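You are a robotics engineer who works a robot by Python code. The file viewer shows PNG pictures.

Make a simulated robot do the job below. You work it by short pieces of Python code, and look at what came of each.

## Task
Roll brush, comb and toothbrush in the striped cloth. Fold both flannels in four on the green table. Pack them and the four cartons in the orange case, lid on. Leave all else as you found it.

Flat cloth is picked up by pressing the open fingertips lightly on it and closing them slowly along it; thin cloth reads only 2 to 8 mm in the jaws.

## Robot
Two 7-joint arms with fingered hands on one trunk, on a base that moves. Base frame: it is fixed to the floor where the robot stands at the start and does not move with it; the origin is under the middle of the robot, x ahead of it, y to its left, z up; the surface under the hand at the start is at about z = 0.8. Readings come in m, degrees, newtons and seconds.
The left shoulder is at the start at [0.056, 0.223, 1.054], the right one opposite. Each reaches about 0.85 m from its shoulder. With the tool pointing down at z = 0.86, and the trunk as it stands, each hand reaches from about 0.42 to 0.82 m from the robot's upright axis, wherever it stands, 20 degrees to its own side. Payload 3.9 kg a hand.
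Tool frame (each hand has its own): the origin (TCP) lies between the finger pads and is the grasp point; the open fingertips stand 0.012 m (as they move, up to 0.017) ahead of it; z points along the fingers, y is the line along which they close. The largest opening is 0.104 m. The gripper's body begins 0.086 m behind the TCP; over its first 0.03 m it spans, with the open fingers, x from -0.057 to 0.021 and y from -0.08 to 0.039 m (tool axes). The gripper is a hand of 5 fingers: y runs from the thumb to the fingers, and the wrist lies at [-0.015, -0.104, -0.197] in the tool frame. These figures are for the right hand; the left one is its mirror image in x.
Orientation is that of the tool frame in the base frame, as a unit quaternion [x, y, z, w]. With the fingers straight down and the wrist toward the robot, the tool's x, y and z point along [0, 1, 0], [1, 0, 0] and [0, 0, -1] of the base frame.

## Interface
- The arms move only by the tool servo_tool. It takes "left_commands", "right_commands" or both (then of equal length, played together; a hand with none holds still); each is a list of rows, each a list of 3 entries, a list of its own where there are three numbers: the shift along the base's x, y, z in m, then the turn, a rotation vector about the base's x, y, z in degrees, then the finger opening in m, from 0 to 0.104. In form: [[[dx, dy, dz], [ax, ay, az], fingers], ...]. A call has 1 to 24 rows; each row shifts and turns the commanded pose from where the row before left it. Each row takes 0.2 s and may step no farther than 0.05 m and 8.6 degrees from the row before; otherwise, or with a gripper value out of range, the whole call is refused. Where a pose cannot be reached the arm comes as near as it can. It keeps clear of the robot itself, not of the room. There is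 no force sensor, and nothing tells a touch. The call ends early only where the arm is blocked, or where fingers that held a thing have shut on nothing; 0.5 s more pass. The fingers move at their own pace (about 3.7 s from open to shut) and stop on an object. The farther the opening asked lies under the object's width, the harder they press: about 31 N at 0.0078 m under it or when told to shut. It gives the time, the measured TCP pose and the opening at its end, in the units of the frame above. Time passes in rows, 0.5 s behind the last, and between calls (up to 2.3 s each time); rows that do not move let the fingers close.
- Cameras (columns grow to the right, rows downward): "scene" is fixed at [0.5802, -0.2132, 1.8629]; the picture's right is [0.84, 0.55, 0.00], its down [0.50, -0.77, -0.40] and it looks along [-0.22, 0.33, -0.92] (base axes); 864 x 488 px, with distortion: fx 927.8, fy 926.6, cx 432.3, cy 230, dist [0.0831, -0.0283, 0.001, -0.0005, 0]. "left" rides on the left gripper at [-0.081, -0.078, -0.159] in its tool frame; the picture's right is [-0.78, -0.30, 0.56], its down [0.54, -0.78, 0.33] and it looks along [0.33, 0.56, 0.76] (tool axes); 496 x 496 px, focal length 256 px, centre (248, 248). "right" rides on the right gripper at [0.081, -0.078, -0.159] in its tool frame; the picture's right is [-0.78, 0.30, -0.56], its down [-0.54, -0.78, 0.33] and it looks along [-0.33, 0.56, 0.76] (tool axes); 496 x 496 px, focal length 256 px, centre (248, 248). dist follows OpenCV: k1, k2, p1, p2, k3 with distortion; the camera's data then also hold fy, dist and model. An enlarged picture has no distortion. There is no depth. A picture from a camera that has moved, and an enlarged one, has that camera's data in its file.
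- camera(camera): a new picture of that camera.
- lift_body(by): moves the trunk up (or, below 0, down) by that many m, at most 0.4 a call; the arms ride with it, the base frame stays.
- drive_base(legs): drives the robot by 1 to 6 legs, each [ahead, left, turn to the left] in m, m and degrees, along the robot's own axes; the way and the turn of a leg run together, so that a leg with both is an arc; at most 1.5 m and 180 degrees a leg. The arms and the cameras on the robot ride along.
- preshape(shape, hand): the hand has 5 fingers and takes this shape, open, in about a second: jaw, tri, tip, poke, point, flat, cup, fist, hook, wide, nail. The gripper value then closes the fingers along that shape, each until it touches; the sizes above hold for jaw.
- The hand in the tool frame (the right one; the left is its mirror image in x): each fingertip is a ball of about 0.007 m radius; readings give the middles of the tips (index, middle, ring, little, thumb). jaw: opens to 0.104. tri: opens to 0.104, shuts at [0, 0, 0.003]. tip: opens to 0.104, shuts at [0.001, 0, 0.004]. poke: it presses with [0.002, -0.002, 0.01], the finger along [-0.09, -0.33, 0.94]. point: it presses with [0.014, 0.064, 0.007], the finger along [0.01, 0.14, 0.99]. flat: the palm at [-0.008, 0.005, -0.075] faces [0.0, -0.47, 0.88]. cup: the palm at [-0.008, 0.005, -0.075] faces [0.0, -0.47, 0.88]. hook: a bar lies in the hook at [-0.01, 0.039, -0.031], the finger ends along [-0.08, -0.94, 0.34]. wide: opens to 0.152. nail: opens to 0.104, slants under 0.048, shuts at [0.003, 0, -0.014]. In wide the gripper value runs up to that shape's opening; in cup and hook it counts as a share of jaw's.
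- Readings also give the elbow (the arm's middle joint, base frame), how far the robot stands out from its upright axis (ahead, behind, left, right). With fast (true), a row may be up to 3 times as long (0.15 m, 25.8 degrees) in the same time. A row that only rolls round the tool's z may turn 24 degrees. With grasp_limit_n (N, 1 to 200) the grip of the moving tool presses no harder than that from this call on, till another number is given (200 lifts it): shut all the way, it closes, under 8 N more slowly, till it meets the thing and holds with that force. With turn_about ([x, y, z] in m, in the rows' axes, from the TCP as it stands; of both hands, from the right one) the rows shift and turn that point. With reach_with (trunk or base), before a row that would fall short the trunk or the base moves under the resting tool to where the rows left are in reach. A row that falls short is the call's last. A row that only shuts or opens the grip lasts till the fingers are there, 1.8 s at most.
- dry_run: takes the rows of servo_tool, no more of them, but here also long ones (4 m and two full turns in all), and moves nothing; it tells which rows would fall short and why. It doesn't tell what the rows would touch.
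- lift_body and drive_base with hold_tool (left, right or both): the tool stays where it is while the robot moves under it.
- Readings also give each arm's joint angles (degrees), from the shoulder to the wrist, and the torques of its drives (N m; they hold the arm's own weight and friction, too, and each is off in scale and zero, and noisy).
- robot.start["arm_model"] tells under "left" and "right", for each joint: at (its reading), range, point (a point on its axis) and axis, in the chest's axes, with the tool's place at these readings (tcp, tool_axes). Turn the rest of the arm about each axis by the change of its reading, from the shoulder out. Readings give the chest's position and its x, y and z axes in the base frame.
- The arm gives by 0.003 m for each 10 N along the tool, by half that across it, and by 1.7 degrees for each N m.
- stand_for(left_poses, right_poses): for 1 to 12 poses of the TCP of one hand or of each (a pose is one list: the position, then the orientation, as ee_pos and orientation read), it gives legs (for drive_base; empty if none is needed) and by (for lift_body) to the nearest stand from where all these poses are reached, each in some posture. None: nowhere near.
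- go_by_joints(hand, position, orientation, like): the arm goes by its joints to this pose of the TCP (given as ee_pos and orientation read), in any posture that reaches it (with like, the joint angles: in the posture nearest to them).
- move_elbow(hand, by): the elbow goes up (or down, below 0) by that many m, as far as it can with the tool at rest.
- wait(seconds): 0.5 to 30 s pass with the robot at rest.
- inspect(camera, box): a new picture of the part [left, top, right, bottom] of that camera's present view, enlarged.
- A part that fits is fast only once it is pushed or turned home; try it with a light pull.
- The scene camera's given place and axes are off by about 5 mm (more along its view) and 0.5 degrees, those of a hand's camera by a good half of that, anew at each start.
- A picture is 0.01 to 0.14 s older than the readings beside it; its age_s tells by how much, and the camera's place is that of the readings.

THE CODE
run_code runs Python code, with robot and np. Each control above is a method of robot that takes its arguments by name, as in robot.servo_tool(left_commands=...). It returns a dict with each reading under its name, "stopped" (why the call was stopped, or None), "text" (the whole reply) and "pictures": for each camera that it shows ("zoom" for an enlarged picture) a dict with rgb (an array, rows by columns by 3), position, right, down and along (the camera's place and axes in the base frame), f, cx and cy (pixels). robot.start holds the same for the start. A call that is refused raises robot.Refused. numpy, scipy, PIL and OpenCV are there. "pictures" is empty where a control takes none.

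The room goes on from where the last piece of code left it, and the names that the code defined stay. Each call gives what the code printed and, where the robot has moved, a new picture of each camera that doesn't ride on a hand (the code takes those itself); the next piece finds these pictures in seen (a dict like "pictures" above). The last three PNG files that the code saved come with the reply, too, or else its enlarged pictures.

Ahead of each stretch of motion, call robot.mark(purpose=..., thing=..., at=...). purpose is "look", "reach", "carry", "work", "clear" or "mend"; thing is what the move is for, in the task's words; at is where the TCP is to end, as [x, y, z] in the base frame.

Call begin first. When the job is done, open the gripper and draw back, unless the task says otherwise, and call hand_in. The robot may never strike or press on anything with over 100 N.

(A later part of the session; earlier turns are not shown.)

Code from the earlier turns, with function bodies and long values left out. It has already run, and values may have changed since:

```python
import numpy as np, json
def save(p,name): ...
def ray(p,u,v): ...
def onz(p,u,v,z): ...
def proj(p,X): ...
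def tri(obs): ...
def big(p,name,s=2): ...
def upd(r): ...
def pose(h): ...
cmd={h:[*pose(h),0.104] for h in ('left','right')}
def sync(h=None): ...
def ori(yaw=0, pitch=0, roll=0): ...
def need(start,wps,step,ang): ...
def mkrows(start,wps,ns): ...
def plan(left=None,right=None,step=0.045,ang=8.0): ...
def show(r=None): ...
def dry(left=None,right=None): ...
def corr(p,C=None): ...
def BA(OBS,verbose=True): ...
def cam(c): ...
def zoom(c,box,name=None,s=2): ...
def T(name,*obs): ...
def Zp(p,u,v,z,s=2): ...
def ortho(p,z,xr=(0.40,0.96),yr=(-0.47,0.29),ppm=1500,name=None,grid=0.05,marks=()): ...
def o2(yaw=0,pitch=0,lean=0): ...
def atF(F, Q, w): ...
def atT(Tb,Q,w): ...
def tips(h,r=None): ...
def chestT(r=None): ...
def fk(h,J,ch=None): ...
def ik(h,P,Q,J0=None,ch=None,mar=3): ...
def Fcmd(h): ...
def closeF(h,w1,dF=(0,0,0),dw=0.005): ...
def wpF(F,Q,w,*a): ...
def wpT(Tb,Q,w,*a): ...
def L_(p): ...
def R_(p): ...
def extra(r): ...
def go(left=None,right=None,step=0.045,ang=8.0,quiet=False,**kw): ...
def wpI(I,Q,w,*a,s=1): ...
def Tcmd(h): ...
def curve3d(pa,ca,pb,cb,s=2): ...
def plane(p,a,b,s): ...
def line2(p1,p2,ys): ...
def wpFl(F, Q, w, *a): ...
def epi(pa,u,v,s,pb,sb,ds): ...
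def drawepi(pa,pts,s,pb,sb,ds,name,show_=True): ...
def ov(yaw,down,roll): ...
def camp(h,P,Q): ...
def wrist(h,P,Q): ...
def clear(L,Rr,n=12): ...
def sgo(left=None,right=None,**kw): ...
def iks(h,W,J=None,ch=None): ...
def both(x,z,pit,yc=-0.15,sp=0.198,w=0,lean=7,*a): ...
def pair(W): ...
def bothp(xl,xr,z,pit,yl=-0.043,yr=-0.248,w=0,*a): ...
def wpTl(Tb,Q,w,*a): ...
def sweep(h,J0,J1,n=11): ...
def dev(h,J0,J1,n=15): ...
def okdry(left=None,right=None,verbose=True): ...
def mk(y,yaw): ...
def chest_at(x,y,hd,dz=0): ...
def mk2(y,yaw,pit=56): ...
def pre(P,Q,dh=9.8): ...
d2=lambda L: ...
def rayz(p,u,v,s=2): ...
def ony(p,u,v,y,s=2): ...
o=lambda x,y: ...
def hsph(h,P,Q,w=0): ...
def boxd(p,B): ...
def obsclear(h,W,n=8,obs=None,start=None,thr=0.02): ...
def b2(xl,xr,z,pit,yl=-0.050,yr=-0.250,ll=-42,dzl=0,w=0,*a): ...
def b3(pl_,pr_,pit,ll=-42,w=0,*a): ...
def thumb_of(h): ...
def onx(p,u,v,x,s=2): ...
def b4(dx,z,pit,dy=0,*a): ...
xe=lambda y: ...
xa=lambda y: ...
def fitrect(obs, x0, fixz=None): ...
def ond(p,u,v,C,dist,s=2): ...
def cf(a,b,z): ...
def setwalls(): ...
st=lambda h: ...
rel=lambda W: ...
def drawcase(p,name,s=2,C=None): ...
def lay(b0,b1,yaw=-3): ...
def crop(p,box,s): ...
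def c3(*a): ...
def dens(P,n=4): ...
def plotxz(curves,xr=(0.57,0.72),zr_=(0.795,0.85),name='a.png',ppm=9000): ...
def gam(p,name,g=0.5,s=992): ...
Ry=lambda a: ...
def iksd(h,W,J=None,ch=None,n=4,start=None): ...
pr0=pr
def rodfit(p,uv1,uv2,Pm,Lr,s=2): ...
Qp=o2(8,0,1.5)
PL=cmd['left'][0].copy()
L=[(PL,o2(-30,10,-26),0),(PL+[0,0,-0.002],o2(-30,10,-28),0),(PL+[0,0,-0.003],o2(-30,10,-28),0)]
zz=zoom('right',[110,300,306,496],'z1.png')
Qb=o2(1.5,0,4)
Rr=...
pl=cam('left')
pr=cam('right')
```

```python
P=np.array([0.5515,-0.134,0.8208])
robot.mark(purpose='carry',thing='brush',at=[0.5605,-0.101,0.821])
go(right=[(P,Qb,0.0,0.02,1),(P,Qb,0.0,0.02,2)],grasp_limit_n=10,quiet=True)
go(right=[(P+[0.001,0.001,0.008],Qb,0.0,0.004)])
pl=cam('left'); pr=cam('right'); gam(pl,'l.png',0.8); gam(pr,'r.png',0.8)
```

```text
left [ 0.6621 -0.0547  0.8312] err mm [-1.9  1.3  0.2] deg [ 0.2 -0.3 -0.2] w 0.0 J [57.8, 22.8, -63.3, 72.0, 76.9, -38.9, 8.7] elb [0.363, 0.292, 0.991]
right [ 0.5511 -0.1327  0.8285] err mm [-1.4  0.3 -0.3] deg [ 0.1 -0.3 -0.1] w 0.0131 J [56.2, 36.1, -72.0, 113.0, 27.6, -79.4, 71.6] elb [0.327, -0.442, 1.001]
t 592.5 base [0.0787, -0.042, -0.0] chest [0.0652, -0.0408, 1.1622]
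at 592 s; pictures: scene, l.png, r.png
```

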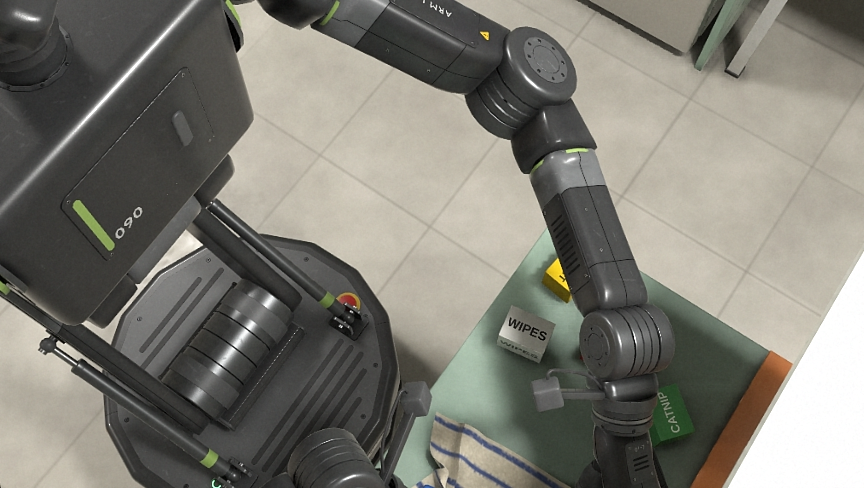

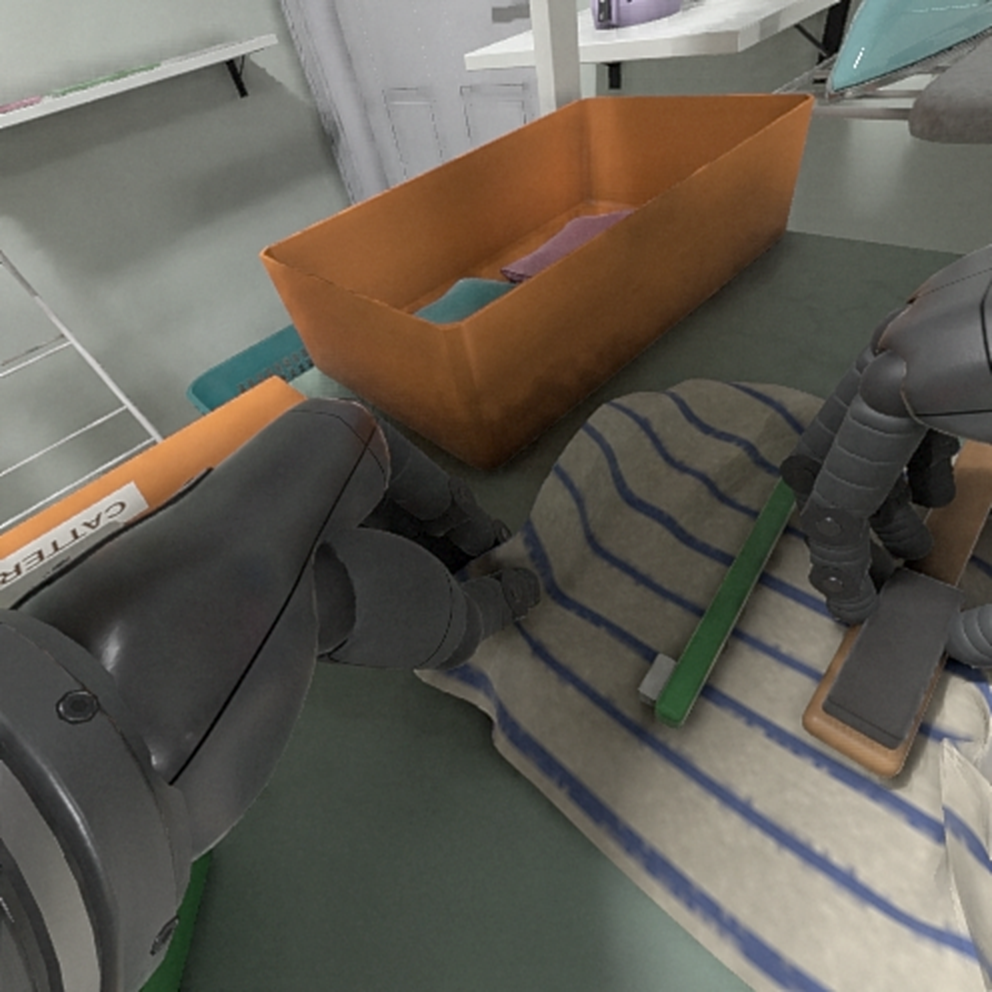

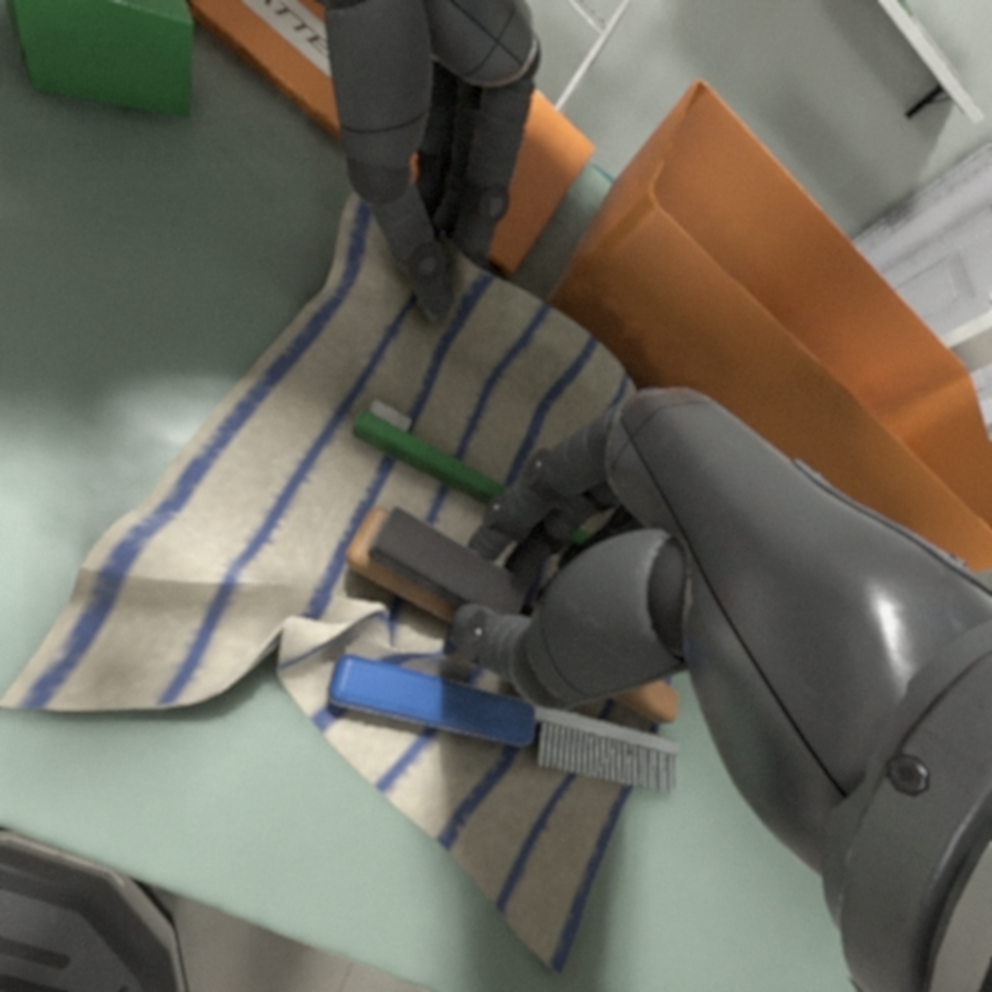

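```python
Qb2=o2(3.2,0,4)
Rr=[(np.array([0.559,-0.105,0.829]),Qb2,0,0.012),(np.array([0.5605,-0.101,0.8205]),Qb2,0,0.005)]
clear(None,Rr)
go(right=Rr,quiet=True)
robot.mark(purpose='reach',thing='comb',at=[0.515,-0.163,0.83])
Qc=o2(10,0,5)
Rr=[(np.array([0.5605,-0.101,0.821]),Qb2,0.028,0.02,3),(np.array([0.559,-0.103,0.84]),Qb2,0.028,0.012),(np.array([0.53,-0.145,0.843]),o2(8,0,5),0.028),(np.array([0.515,-0.163,0.83]),Qc,0.027,0.015)]
sgo(right=Rr,step=0.025)
pl=cam('left'); pr=cam('right'); gam(pl,'l.png',0.8); gam(pr,'r.png',0.8)
ortho(pr,0.812,(0.44,0.66),(-0.30,0.0),3000,'or.png',0.02)
```

```text
least gap (np.float64(0.053), 'cam', 'cam', 2.0) largest TCP distance 0.134
left [ 0.662  -0.0551  0.8313] err mm [-2.   0.9  0.3] deg [ 0.2 -0.3 -0.2] w 0.0 J [57.7, 22.8, -63.3, 71.8, 77.0, -38.8, 8.4] elb [0.363, 0.292, 0.992]
right [ 0.5129 -0.1636  0.83  ] err mm [-2.1 -0.6  0. ] deg [ 0.2 -0.3  0.1] w 0.0258 J [53.2, 46.7, -71.2, 121.5, 31.1, -71.3, 64.8] elb [0.289, -0.49, 1.015]
t 597.1 base [0.0787, -0.042, 0.1] chest [0.0645, -0.0414, 1.1631]
at 597 s; pictures: scene, l.png, r.png, or.png
```

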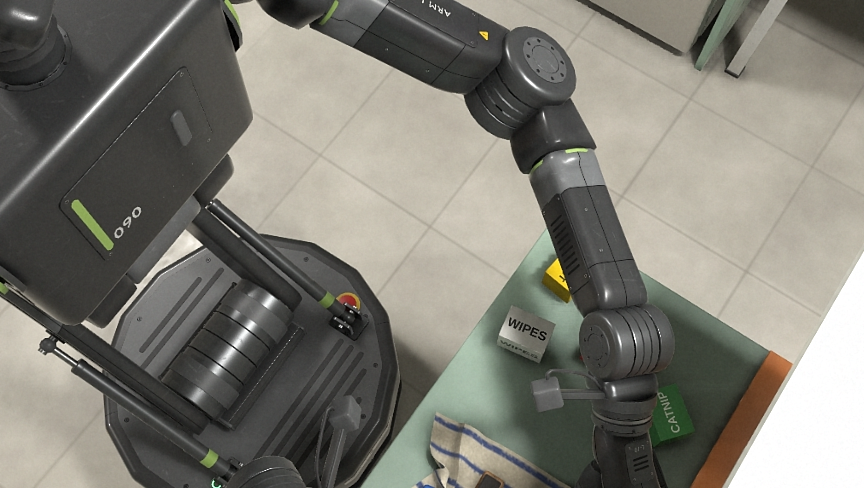

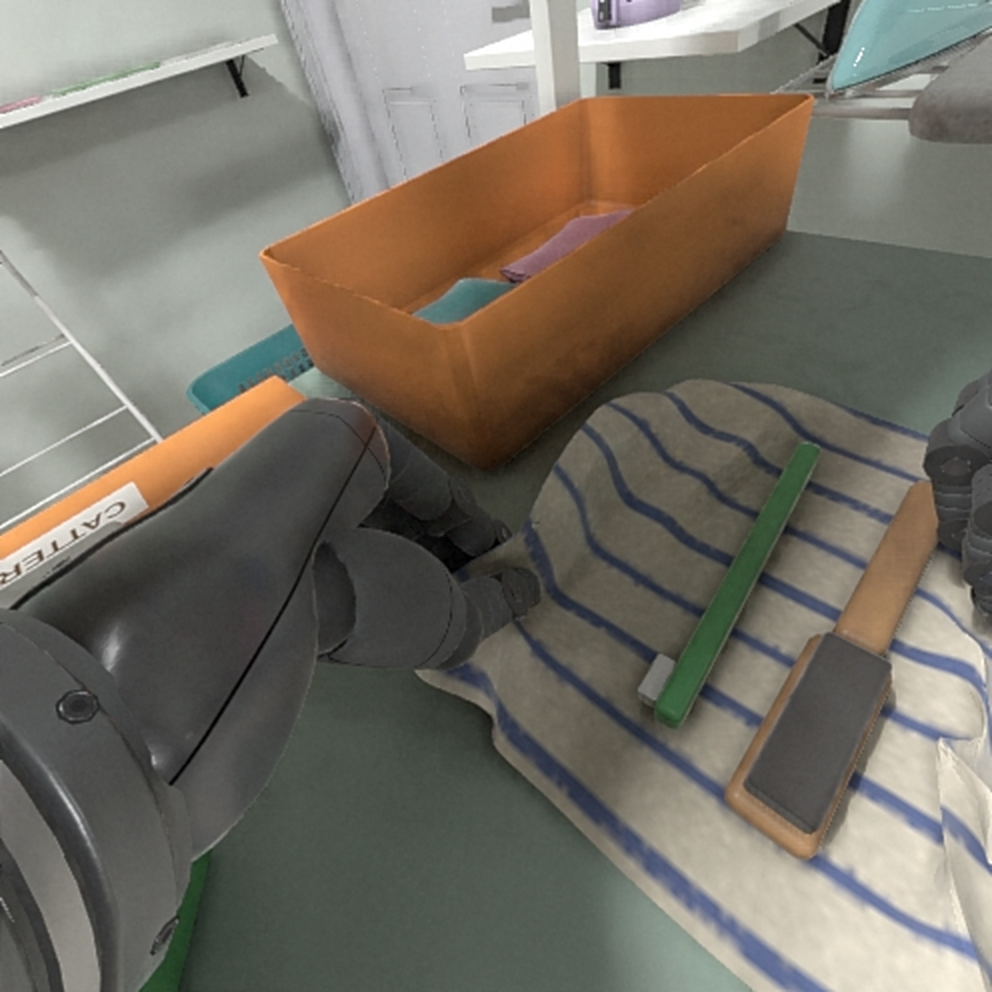

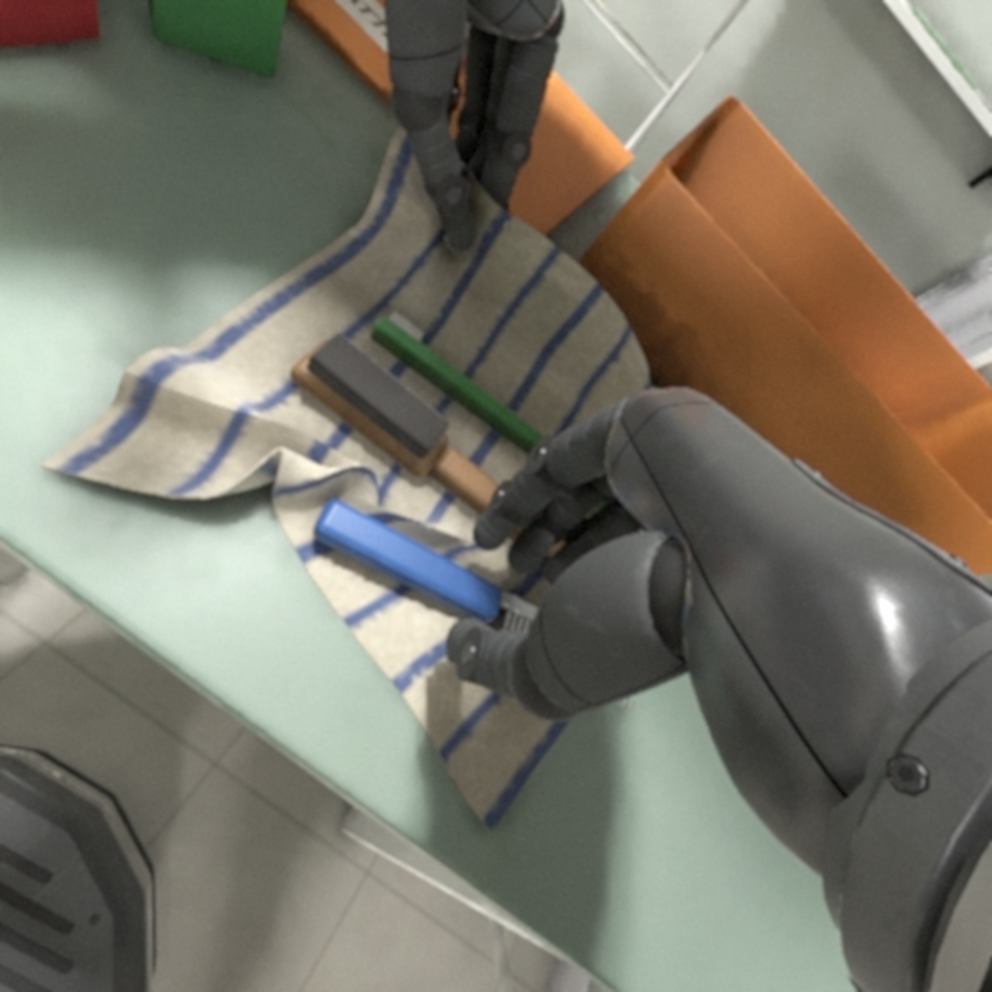

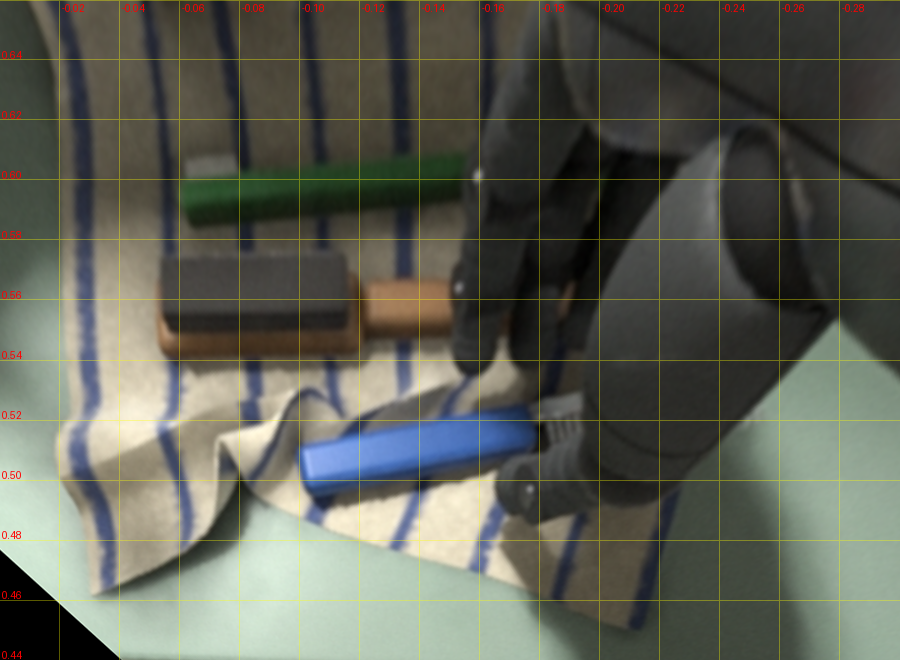

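```python
P=np.array([0.5152,-0.161,0.8138])
robot.mark(purpose='reach',thing='comb',at=P.tolist())
go(right=[(P,Qc,0.026,0.006)],quiet=True); show()
go(right=[(P,Qc,0.0,0.02,1),(P,Qc,0.0,0.02,2)],grasp_limit_n=8,quiet=True)
robot.mark(purpose='carry',thing='comb',at=[0.518,-0.158,0.832])
go(right=[(P+[0,0,0.008],Qc,0.0,0.004),(P+[0.003,0.003,0.018],Qc,0.0,0.006)])
pl=cam('left'); pr=cam('right'); gam(pr,'r.png',0.8)
```

```text
left [ 0.6621 -0.0549  0.8314] err mm [-1.9  1.1  0.4] deg [ 0.2 -0.3 -0.2] w 0.0 J [57.8, 22.8, -63.3, 72.0, 76.9, -38.9, 8.6] elb [0.363, 0.292, 0.991]
right [ 0.5137 -0.1609  0.8152] err mm [-1.5  0.1  1.4] deg [ 0.3 -0.3  0.1] w 0.0253 J [52.9, 46.2, -73.1, 120.1, 29.3, -69.5, 65.8] elb [0.29, -0.488, 1.011]
t 597.9 base [0.0787, -0.042, -0.0] chest [0.0649, -0.041, 1.1623]
left [ 0.6622 -0.0548  0.8312] err mm [-1.8  1.2  0.2] deg [ 0.2 -0.3 -0.2] w 0.0 J [57.8, 22.8, -63.2, 72.0, 76.9, -38.9, 8.6] elb [0.363, 0.292, 0.991]
right [ 0.517  -0.1584  0.8318] err mm [-1.2 -0.4  0. ] deg [ 0.3 -0.2  0.1] w 0.011 J [54.6, 45.7, -71.9, 120.8, 31.7, -71.7, 65.2] elb [0.296, -0.486, 1.016]
t 600.7 base [0.0787, -0.042, 0.1] chest [0.0651, -0.041, 1.1623]
at 601 s; pictures: scene, r.png
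```

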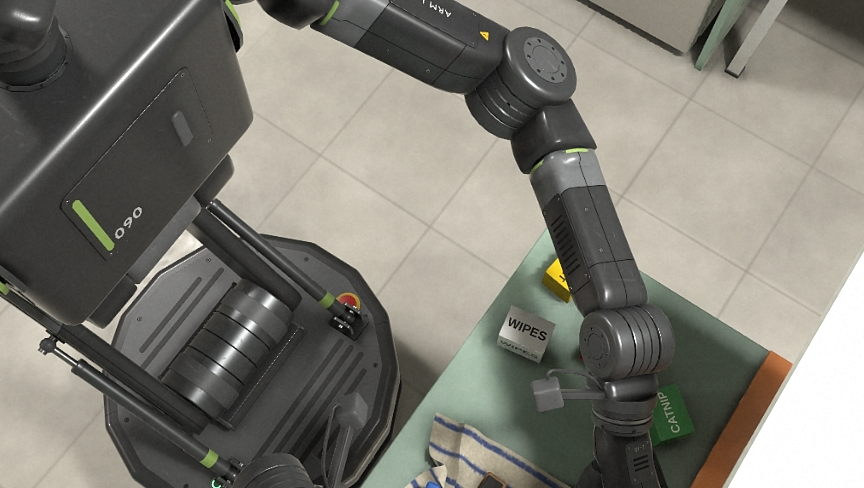

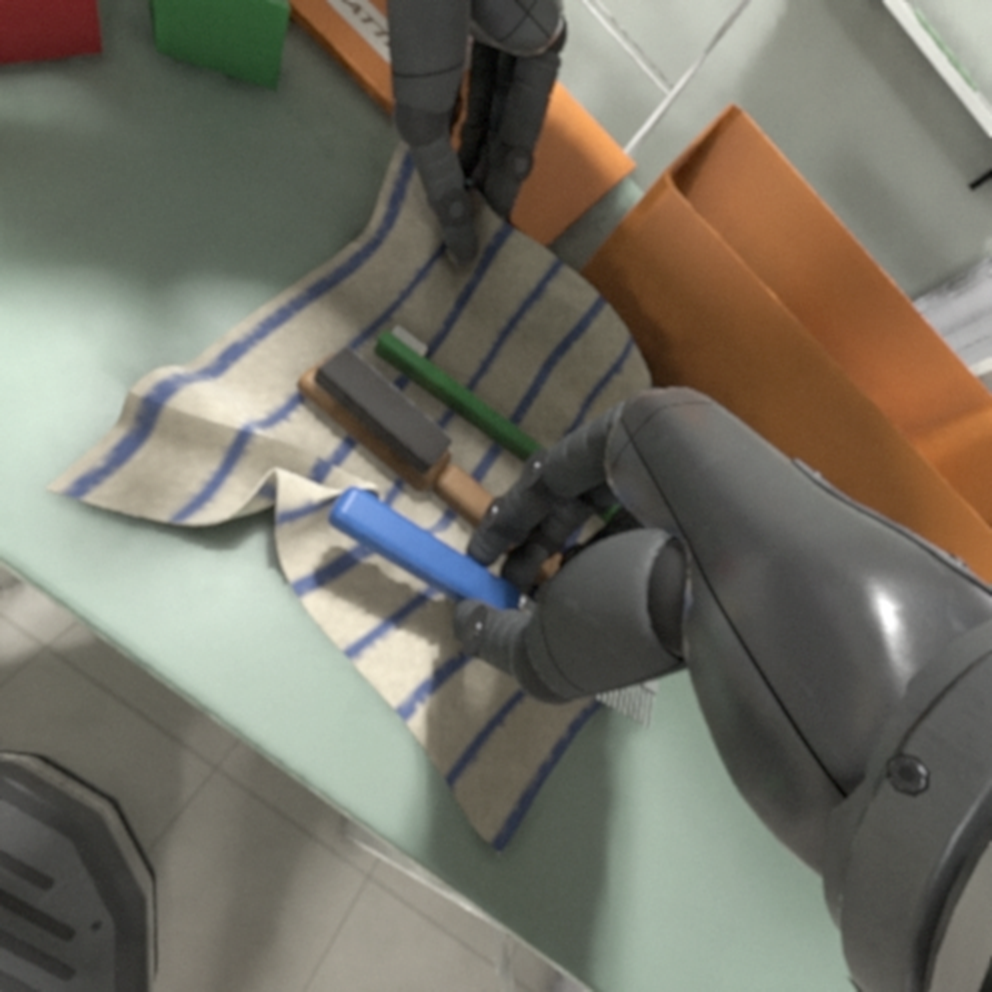

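```python
Pm=pose('right')[0]+pose('right')[1].apply([0,0,0.004])
e,A,B=rodfit(pr,(343,503),(655,700),Pm,0.156); d=A-B
print(np.sqrt(e).round(4),A.round(4),B.round(4),'yaw',np.degrees(np.arctan2(-d[0],d[1])).round(1),'slope',np.degrees(np.arcsin(d[2]/np.linalg.norm(d))).round(1))
Qd=o2(5,0,3)
robot.mark(purpose='carry',thing='comb',at=[0.584,-0.125,0.829])
Rr=[(np.array([0.53,-0.15,0.845]),o2(9,0,4),0),(np.array([0.575,-0.128,0.845]),Qd,0),(np.array([0.584,-0.125,0.834]),Qd,0,0.008)]
clear(None,Rr); sgo(right=Rr,step=0.02)
pl=cam('left'); pr=cam('right'); gam(pl,'l.png',0.8); gam(pr,'r.png',0.8)
```

```text
0.0009 [ 0.5076 -0.099   0.8315] [ 0.5298 -0.2532  0.821 ] yaw 8.2 slope 3.9
least gap (np.float64(0.046), 'cam', 'cam', 3.0) largest TCP distance 0.177
left [ 0.6621 -0.0546  0.8311] err mm [-1.9  1.4  0.1] deg [ 0.2 -0.3 -0.2] w 0.0 J [57.6, 22.8, -63.3, 71.8, 77.0, -38.8, 8.5] elb [0.362, 0.292, 0.992]
right [ 0.5823 -0.1249  0.8339] err mm [-1.7  0.1 -0.1] deg [ 0.2 -0.4  0. ] w 0.0099 J [59.5, 33.6, -72.4, 106.2, 31.0, -75.3, 65.5] elb [0.342, -0.43, 1.012]
t 602.5 base [0.0787, -0.042, 0.1] chest [0.0651, -0.0407, 1.1634]
at 602 s; pictures: scene, l.png, r.png
```

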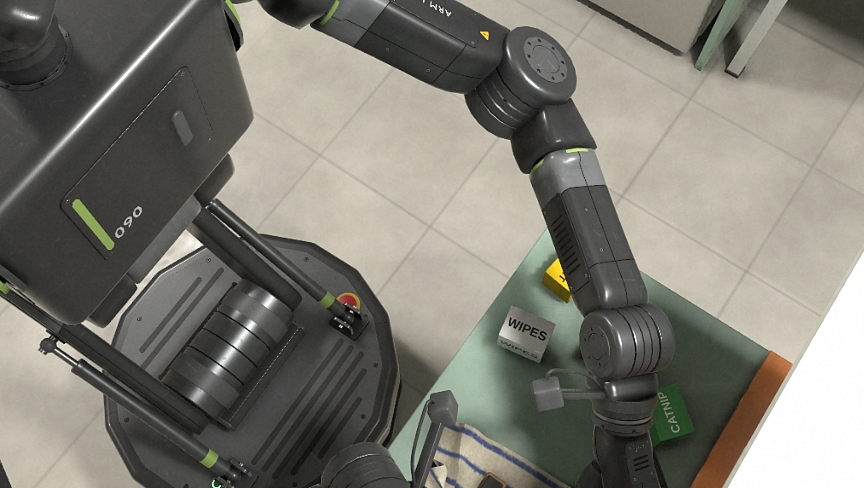

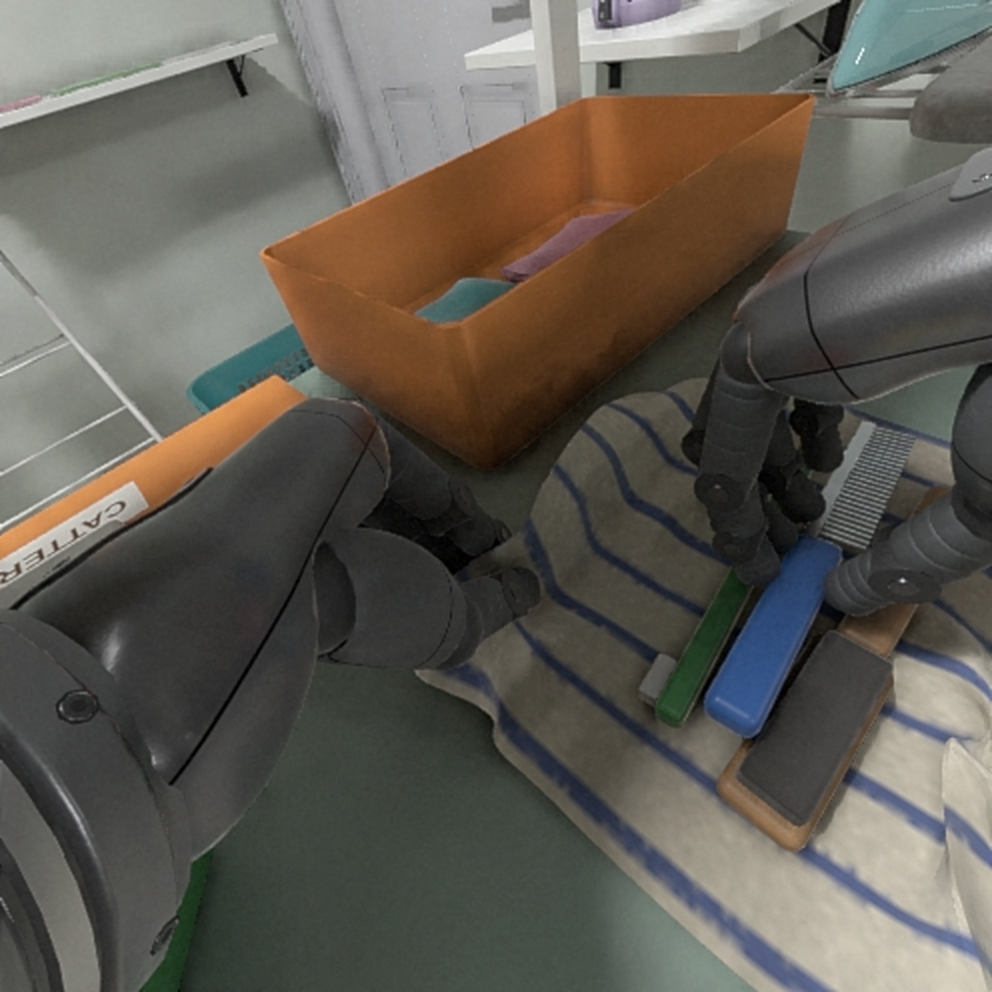

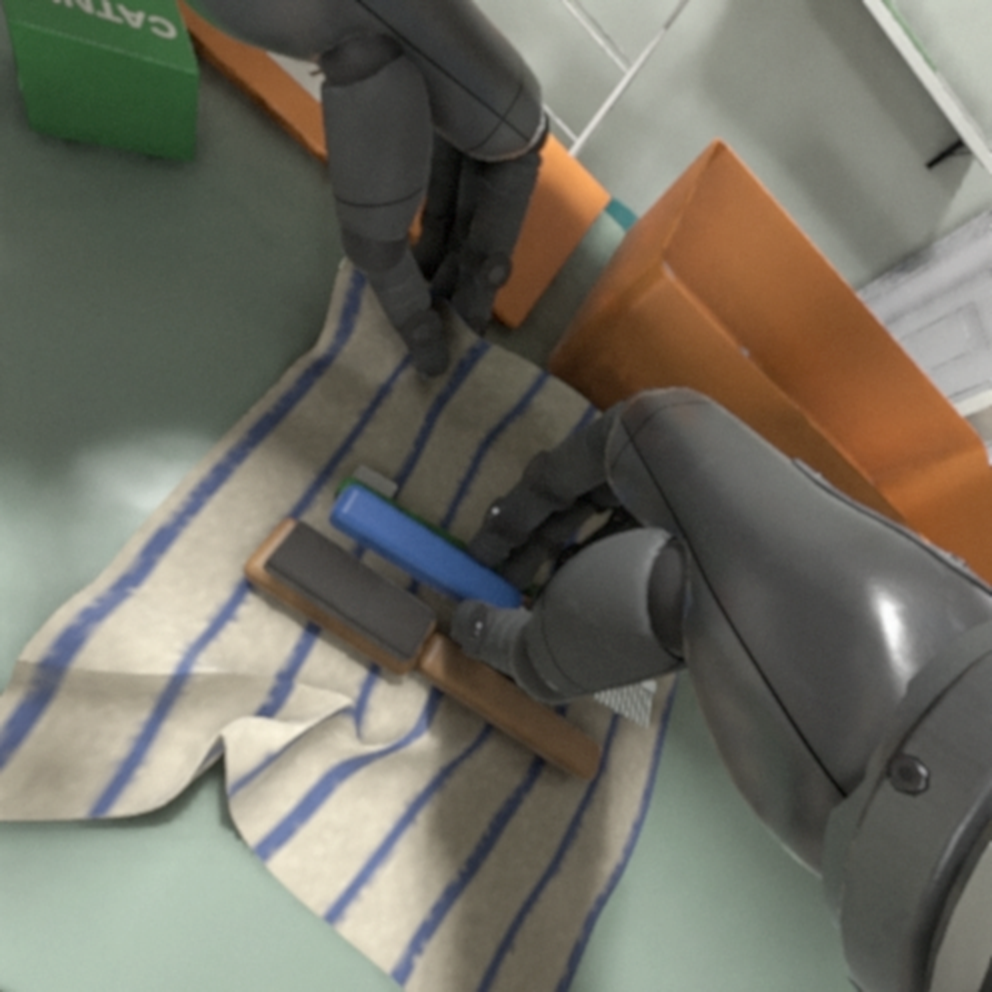

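```python
T('comb left end centre',(pl,730,718,2),(pr,342,505,2))
T('comb spine end',(pl,864,423,2),(pr,655,683,2))
ortho(pl,0.81,(0.50,0.66),(-0.26,0.0),3600,'ol.png',0.02)
ortho(pr,0.81,(0.50,0.66),(-0.26,0.0),3600,'or.png',0.02)
```

```text
comb left end centre [ 0.5789 -0.0652  0.8286] [[-0.0, 0.0], [0.0, 0.0]]
comb spine end [ 0.5964 -0.2234  0.821 ] [[-0.0, -0.5], [-0.5, 0.1]]
at 602 s; pictures: ol.png, or.png
```

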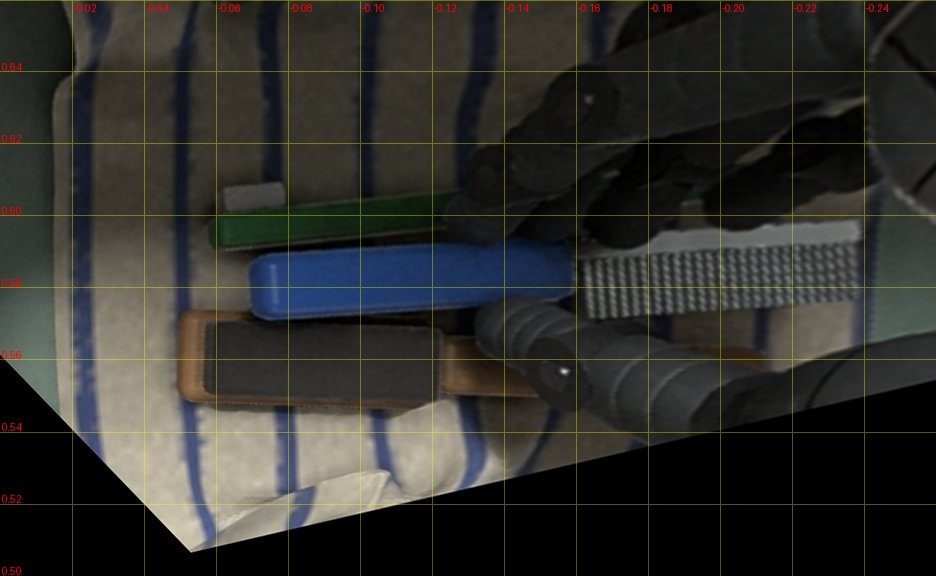

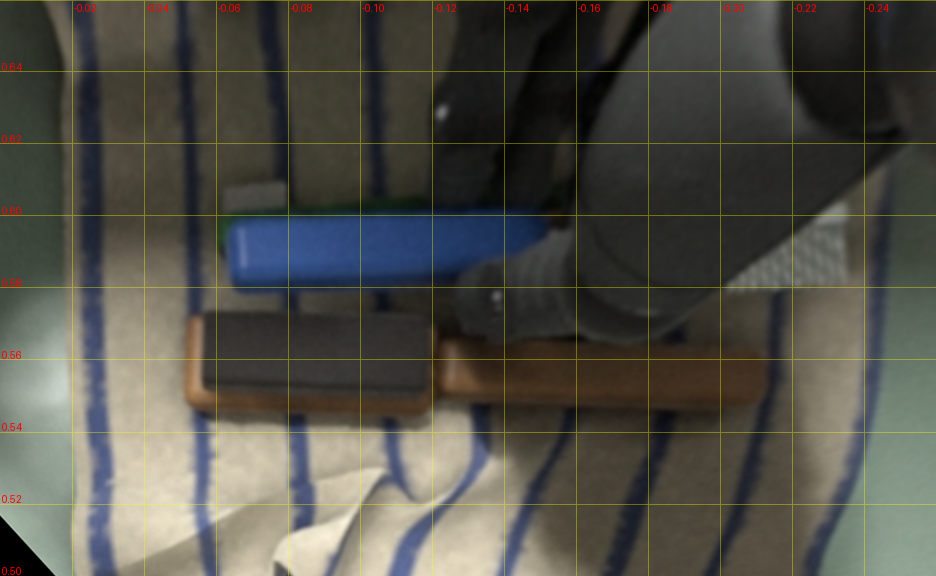

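```python
Qd=o2(3,0,1)
P=np.array([0.585,-0.1265,0.8255])
go(right=[(P,Qd,0,0.005)],quiet=True); show()
robot.mark(purpose='clear',thing='comb',at=[0.59,-0.16,0.86])
Rr=[(P+[0,0,0.0005],Qd,0.02,0.02,3),(P+[0.001,-0.003,0.018],Qd,0.024,0.012),(np.array([0.60,-0.165,0.87]),o2(10,4,5),0.04)]
sgo(right=Rr,step=0.02)
pl=cam('left'); pr=cam('right'); gam(pl,'l.png',0.8); gam(pr,'r.png',0.8)
```

```text
left [ 0.6622 -0.0546  0.8312] err mm [-1.8  1.4  0.2] deg [ 0.2 -0.3 -0.2] w 0.0 J [57.7, 22.8, -63.3, 71.8, 76.9, -38.8, 8.5] elb [0.362, 0.292, 0.992]
right [ 0.5833 -0.1268  0.8254] err mm [-1.7 -0.3 -0.1] deg [ 0.2 -0.3  0.3] w 0.0099 J [59.3, 32.3, -73.4, 105.1, 29.0, -77.4, 66.8] elb [0.344, -0.424, 1.008]
t 603.2 base [0.0787, -0.042, 0.1] chest [0.0652, -0.0406, 1.1634]
left [ 0.6621 -0.055   0.8312] err mm [-1.9  1.   0.2] deg [ 0.2 -0.3 -0.2] w 0.0 J [57.6, 22.8, -63.3, 71.8, 77.0, -38.8, 8.4] elb [0.362, 0.292, 0.992]
right [ 0.5987 -0.1652  0.8707] err mm [-1.3 -0.2  0.7] deg [ 0.4 -0.2  0.1] w 0.0374 J [60.6, 42.1, -68.1, 108.7, 37.5, -67.1, 56.5] elb [0.321, -0.471, 1.033]
t 606.0 base [0.0787, -0.042, 0.1] chest [0.0648, -0.0415, 1.1634]
at 606 s; pictures: scene, l.png, r.png
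```

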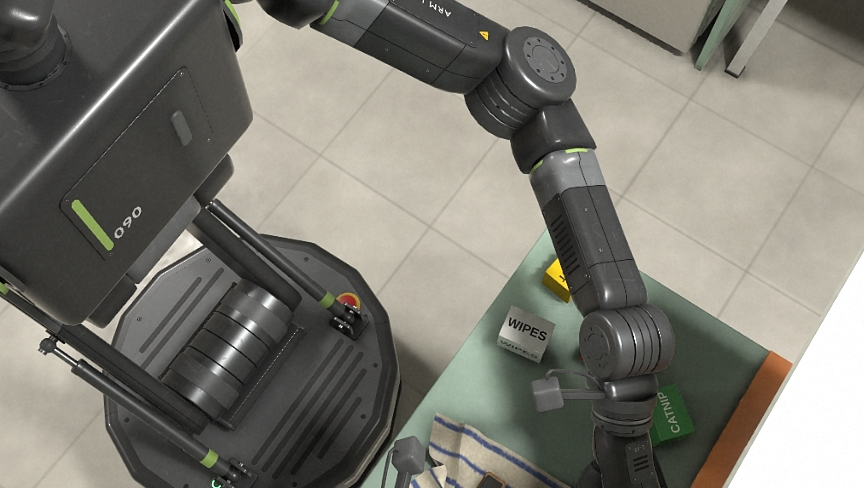

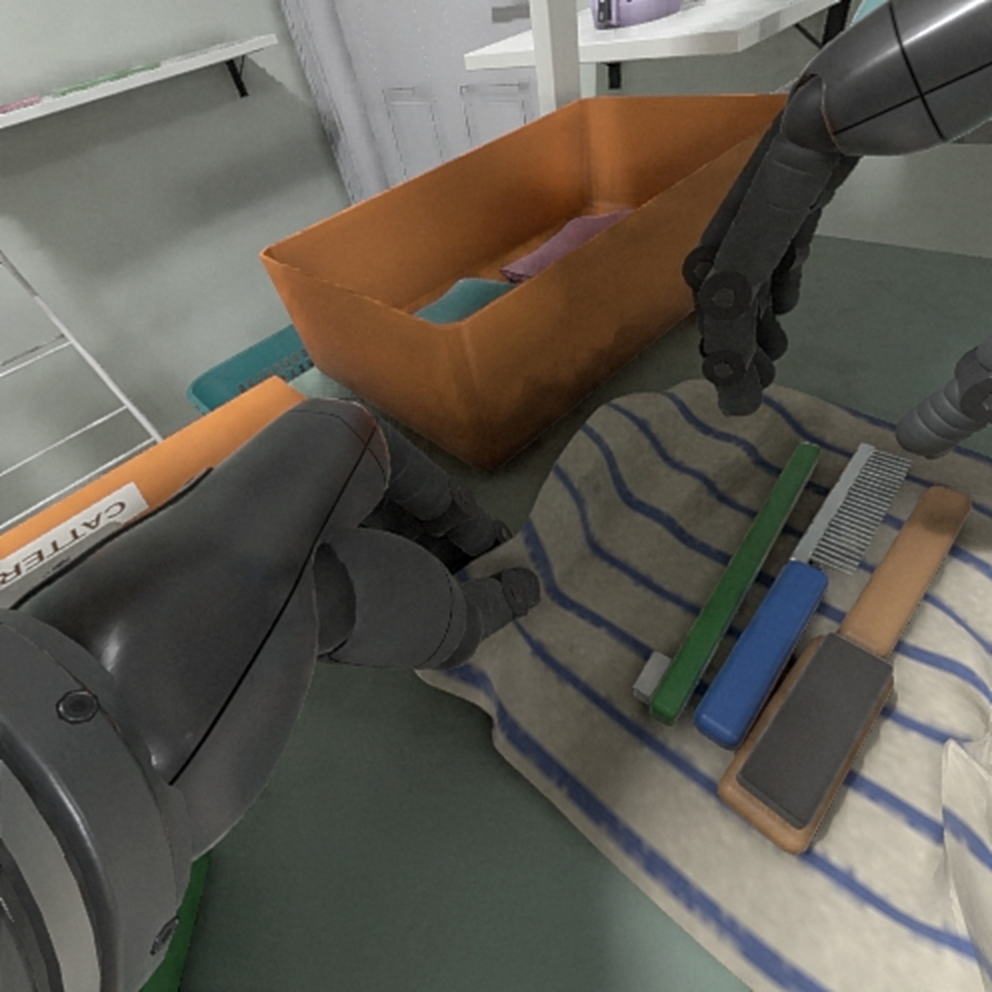

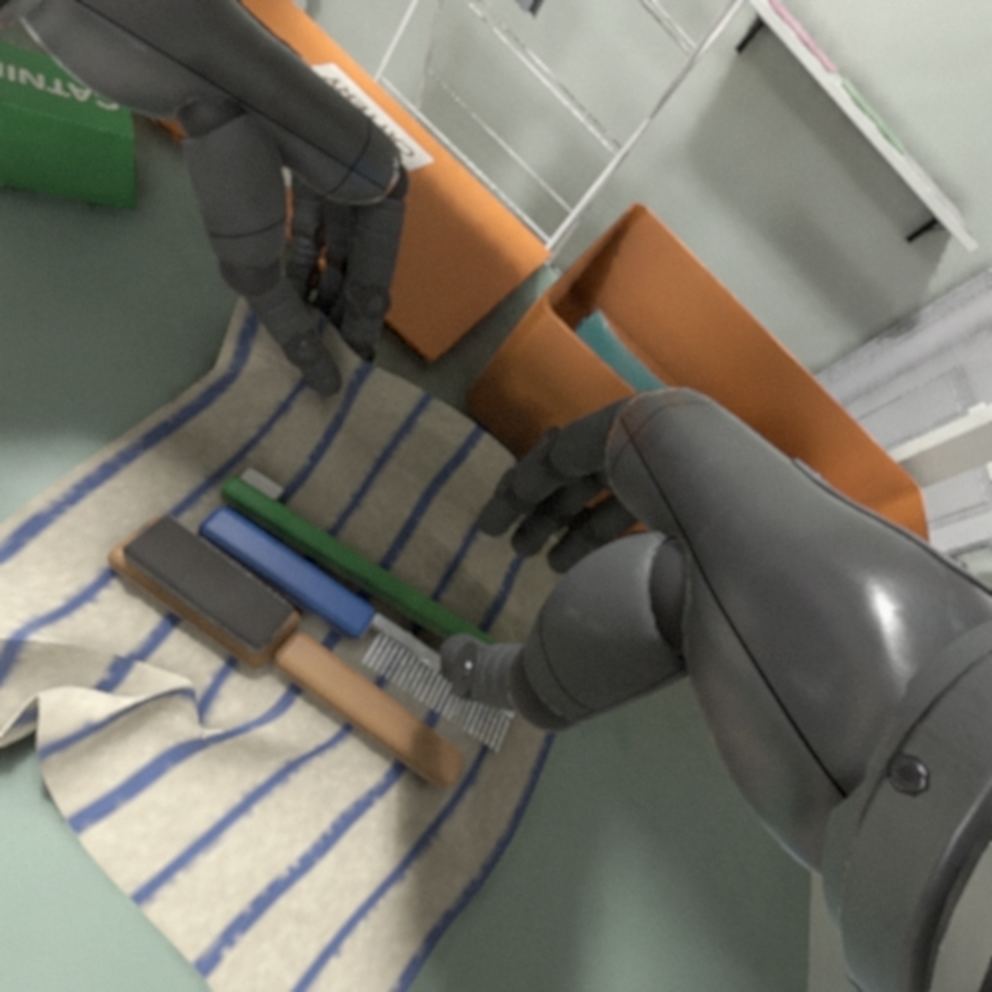

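```python
zl=zoom('left',[250,170,420,340],'z1.png'); gam(zl,'z1.png',0.6)
zr=zoom('right',[160,150,310,300],'z2.png'); gam(zr,'z2.png',0.6)
gam(pr0,'r0.png',0.7)
```

```text
at 606 s; pictures: z1.png, z2.png, r0.png
```

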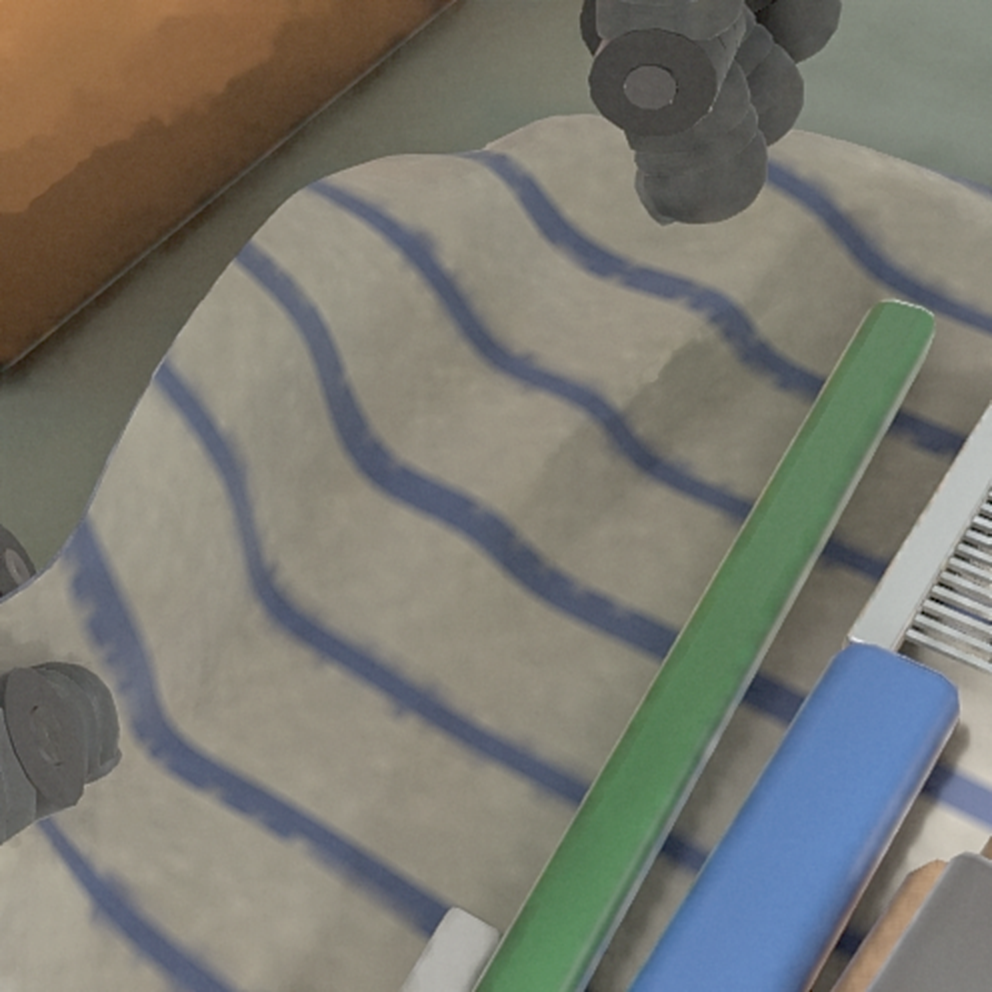

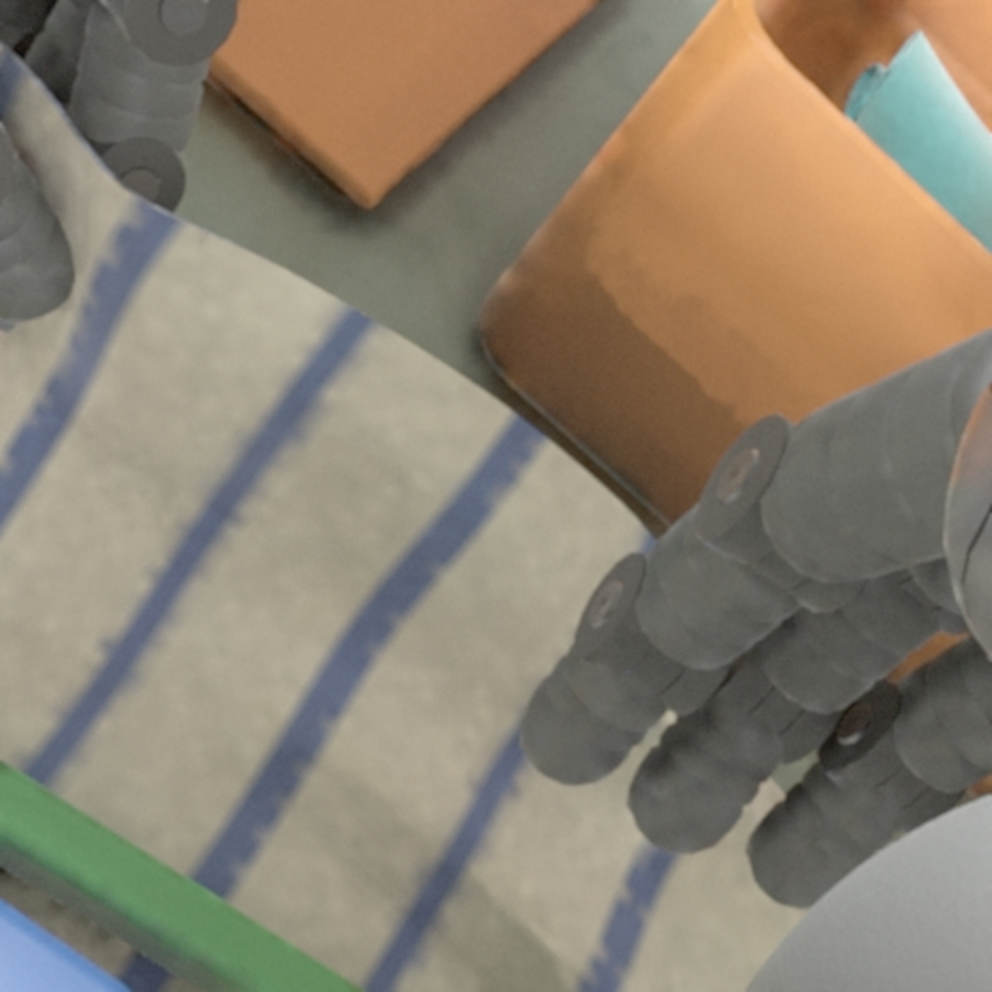

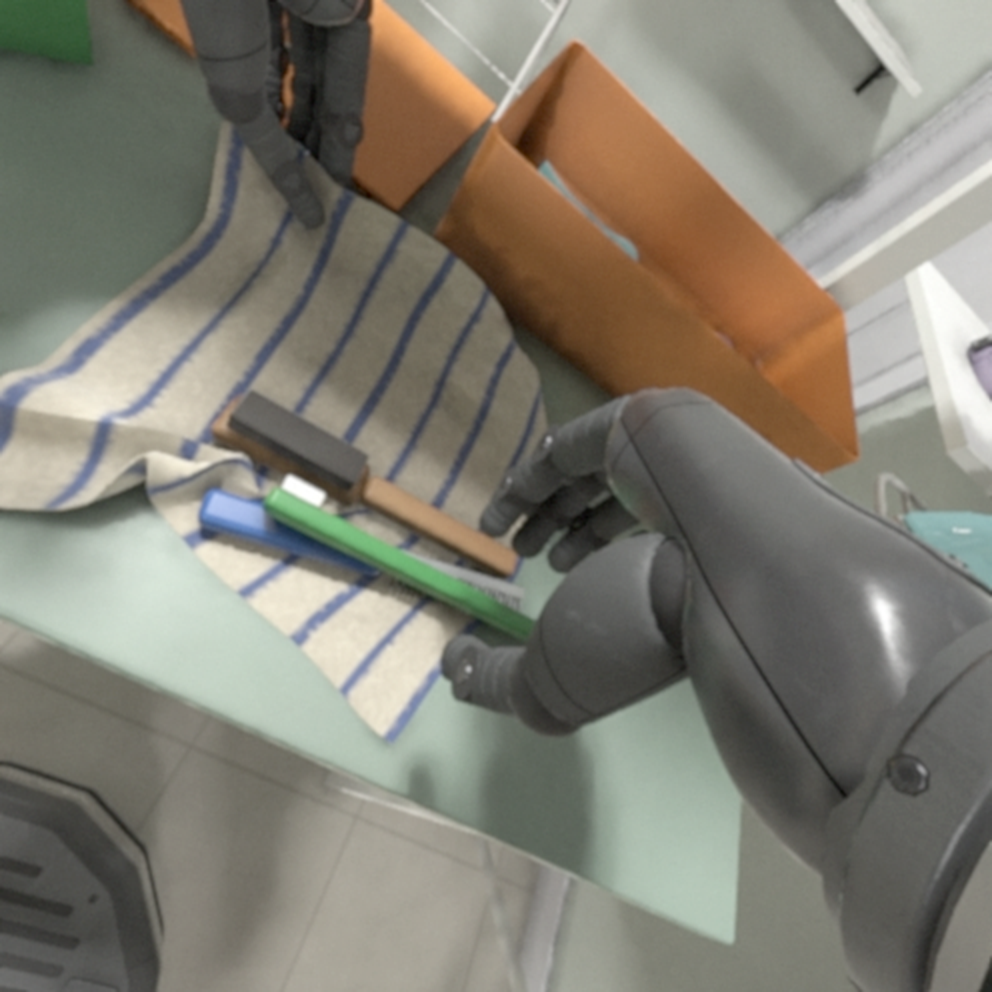

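```python
T('s3',(zl,80,530,2),(zr,158,208,2))
T('s4',(zl,160,370,2),(zr,362,314,2),(pr0,406,224,2))
T('s5',(zl,243,250,2),(zr,531,425,2),(pr0,451,256,2))
T('s6',(zl,313,185,2),(pr0,487,293,2))
T('s7',(zl,475,152,2),(pr0,513,343,2))
T('s6 valley',(zl,500,352,2),(zr,510,755,2))
for z in (0.803,0.81): print(Zp(zl,500,352,z),Zp(zl,590,258,z),Zp(zl,380,470,z))
```

```text
s3 [ 0.6603 -0.0722  0.8568] [[0.6, 1.2], [1.1, -0.8]]
s4 [ 0.6718 -0.1011  0.8543] [[0.0, -0.4], [1.2, -0.4], [-0.4, 0.1]]
s5 [ 0.6795 -0.1294  0.8508] [[0.3, 1.0], [-1.1, -0.5], [0.5, -0.1]]
s6 [ 0.6873 -0.1574  0.8401] [[0.6, 2.2], [0.5, -0.4]]
s7 [ 0.6753 -0.1866  0.8317] [[0.7, 2.8], [0.6, -0.5]]
s6 valley [ 0.6539 -0.1601  0.8183] [[0.4, 0.8], [0.8, -0.6]]
[ 0.6615 -0.1744  0.803 ] [ 0.661  -0.2039  0.803 ] [ 0.663 -0.14   0.803]
[ 0.6582 -0.168   0.81  ] [ 0.6577 -0.1965  0.81  ] [ 0.6596 -0.1349  0.81  ]
at 606 s; pictures: none, as the robot has not moved
```

```python
L=[(np.array([0.654,-0.055,0.846]),o2(-28,10,-24),0),(np.array([0.634,-0.055,0.862]),o2(-24,8,-18),0)]
Rr=[(np.array([0.62,-0.178,0.897]),o2(12,5,6),0.046),(np.array([0.65,-0.186,0.90]),o2(12,6,6),0.05)]
clear(L,Rr); obsclear('right',Rr,thr=0.03)
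robot.mark(purpose='reach',thing='striped cloth',at=[0.65,-0.186,0.90])
sgo(left=L,right=Rr,step=0.012)
pl=cam('left'); pr=cam('right'); gam(pl,'l.png',0.7); gam(pr,'r.png',0.7)
```

```text
least gap (np.float64(0.062), 'cam', 'cam', 2.0) largest TCP distance 0.137
right {}
left [ 0.6324 -0.0539  0.8623] err mm [-1.6  1.1  0.3] deg [ 0.3 -0.2 -0.2] w 0.0 J [59.4, 25.9, -65.6, 90.5, 47.4, -50.9, 40.8] elb [0.362, 0.308, 1.002]
right [ 0.6488 -0.1864  0.9009] err mm [-1.2 -0.4  0.9] deg [ 0.  -0.3  0. ] w 0.0479 J [65.7, 42.3, -66.7, 99.8, 45.8, -61.0, 46.6] elb [0.331, -0.472, 1.052]
t 607.8 base [0.0787, -0.042, 0.1] chest [0.0654, -0.0413, 1.1626]
at 608 s; pictures: scene, l.png, r.png
```

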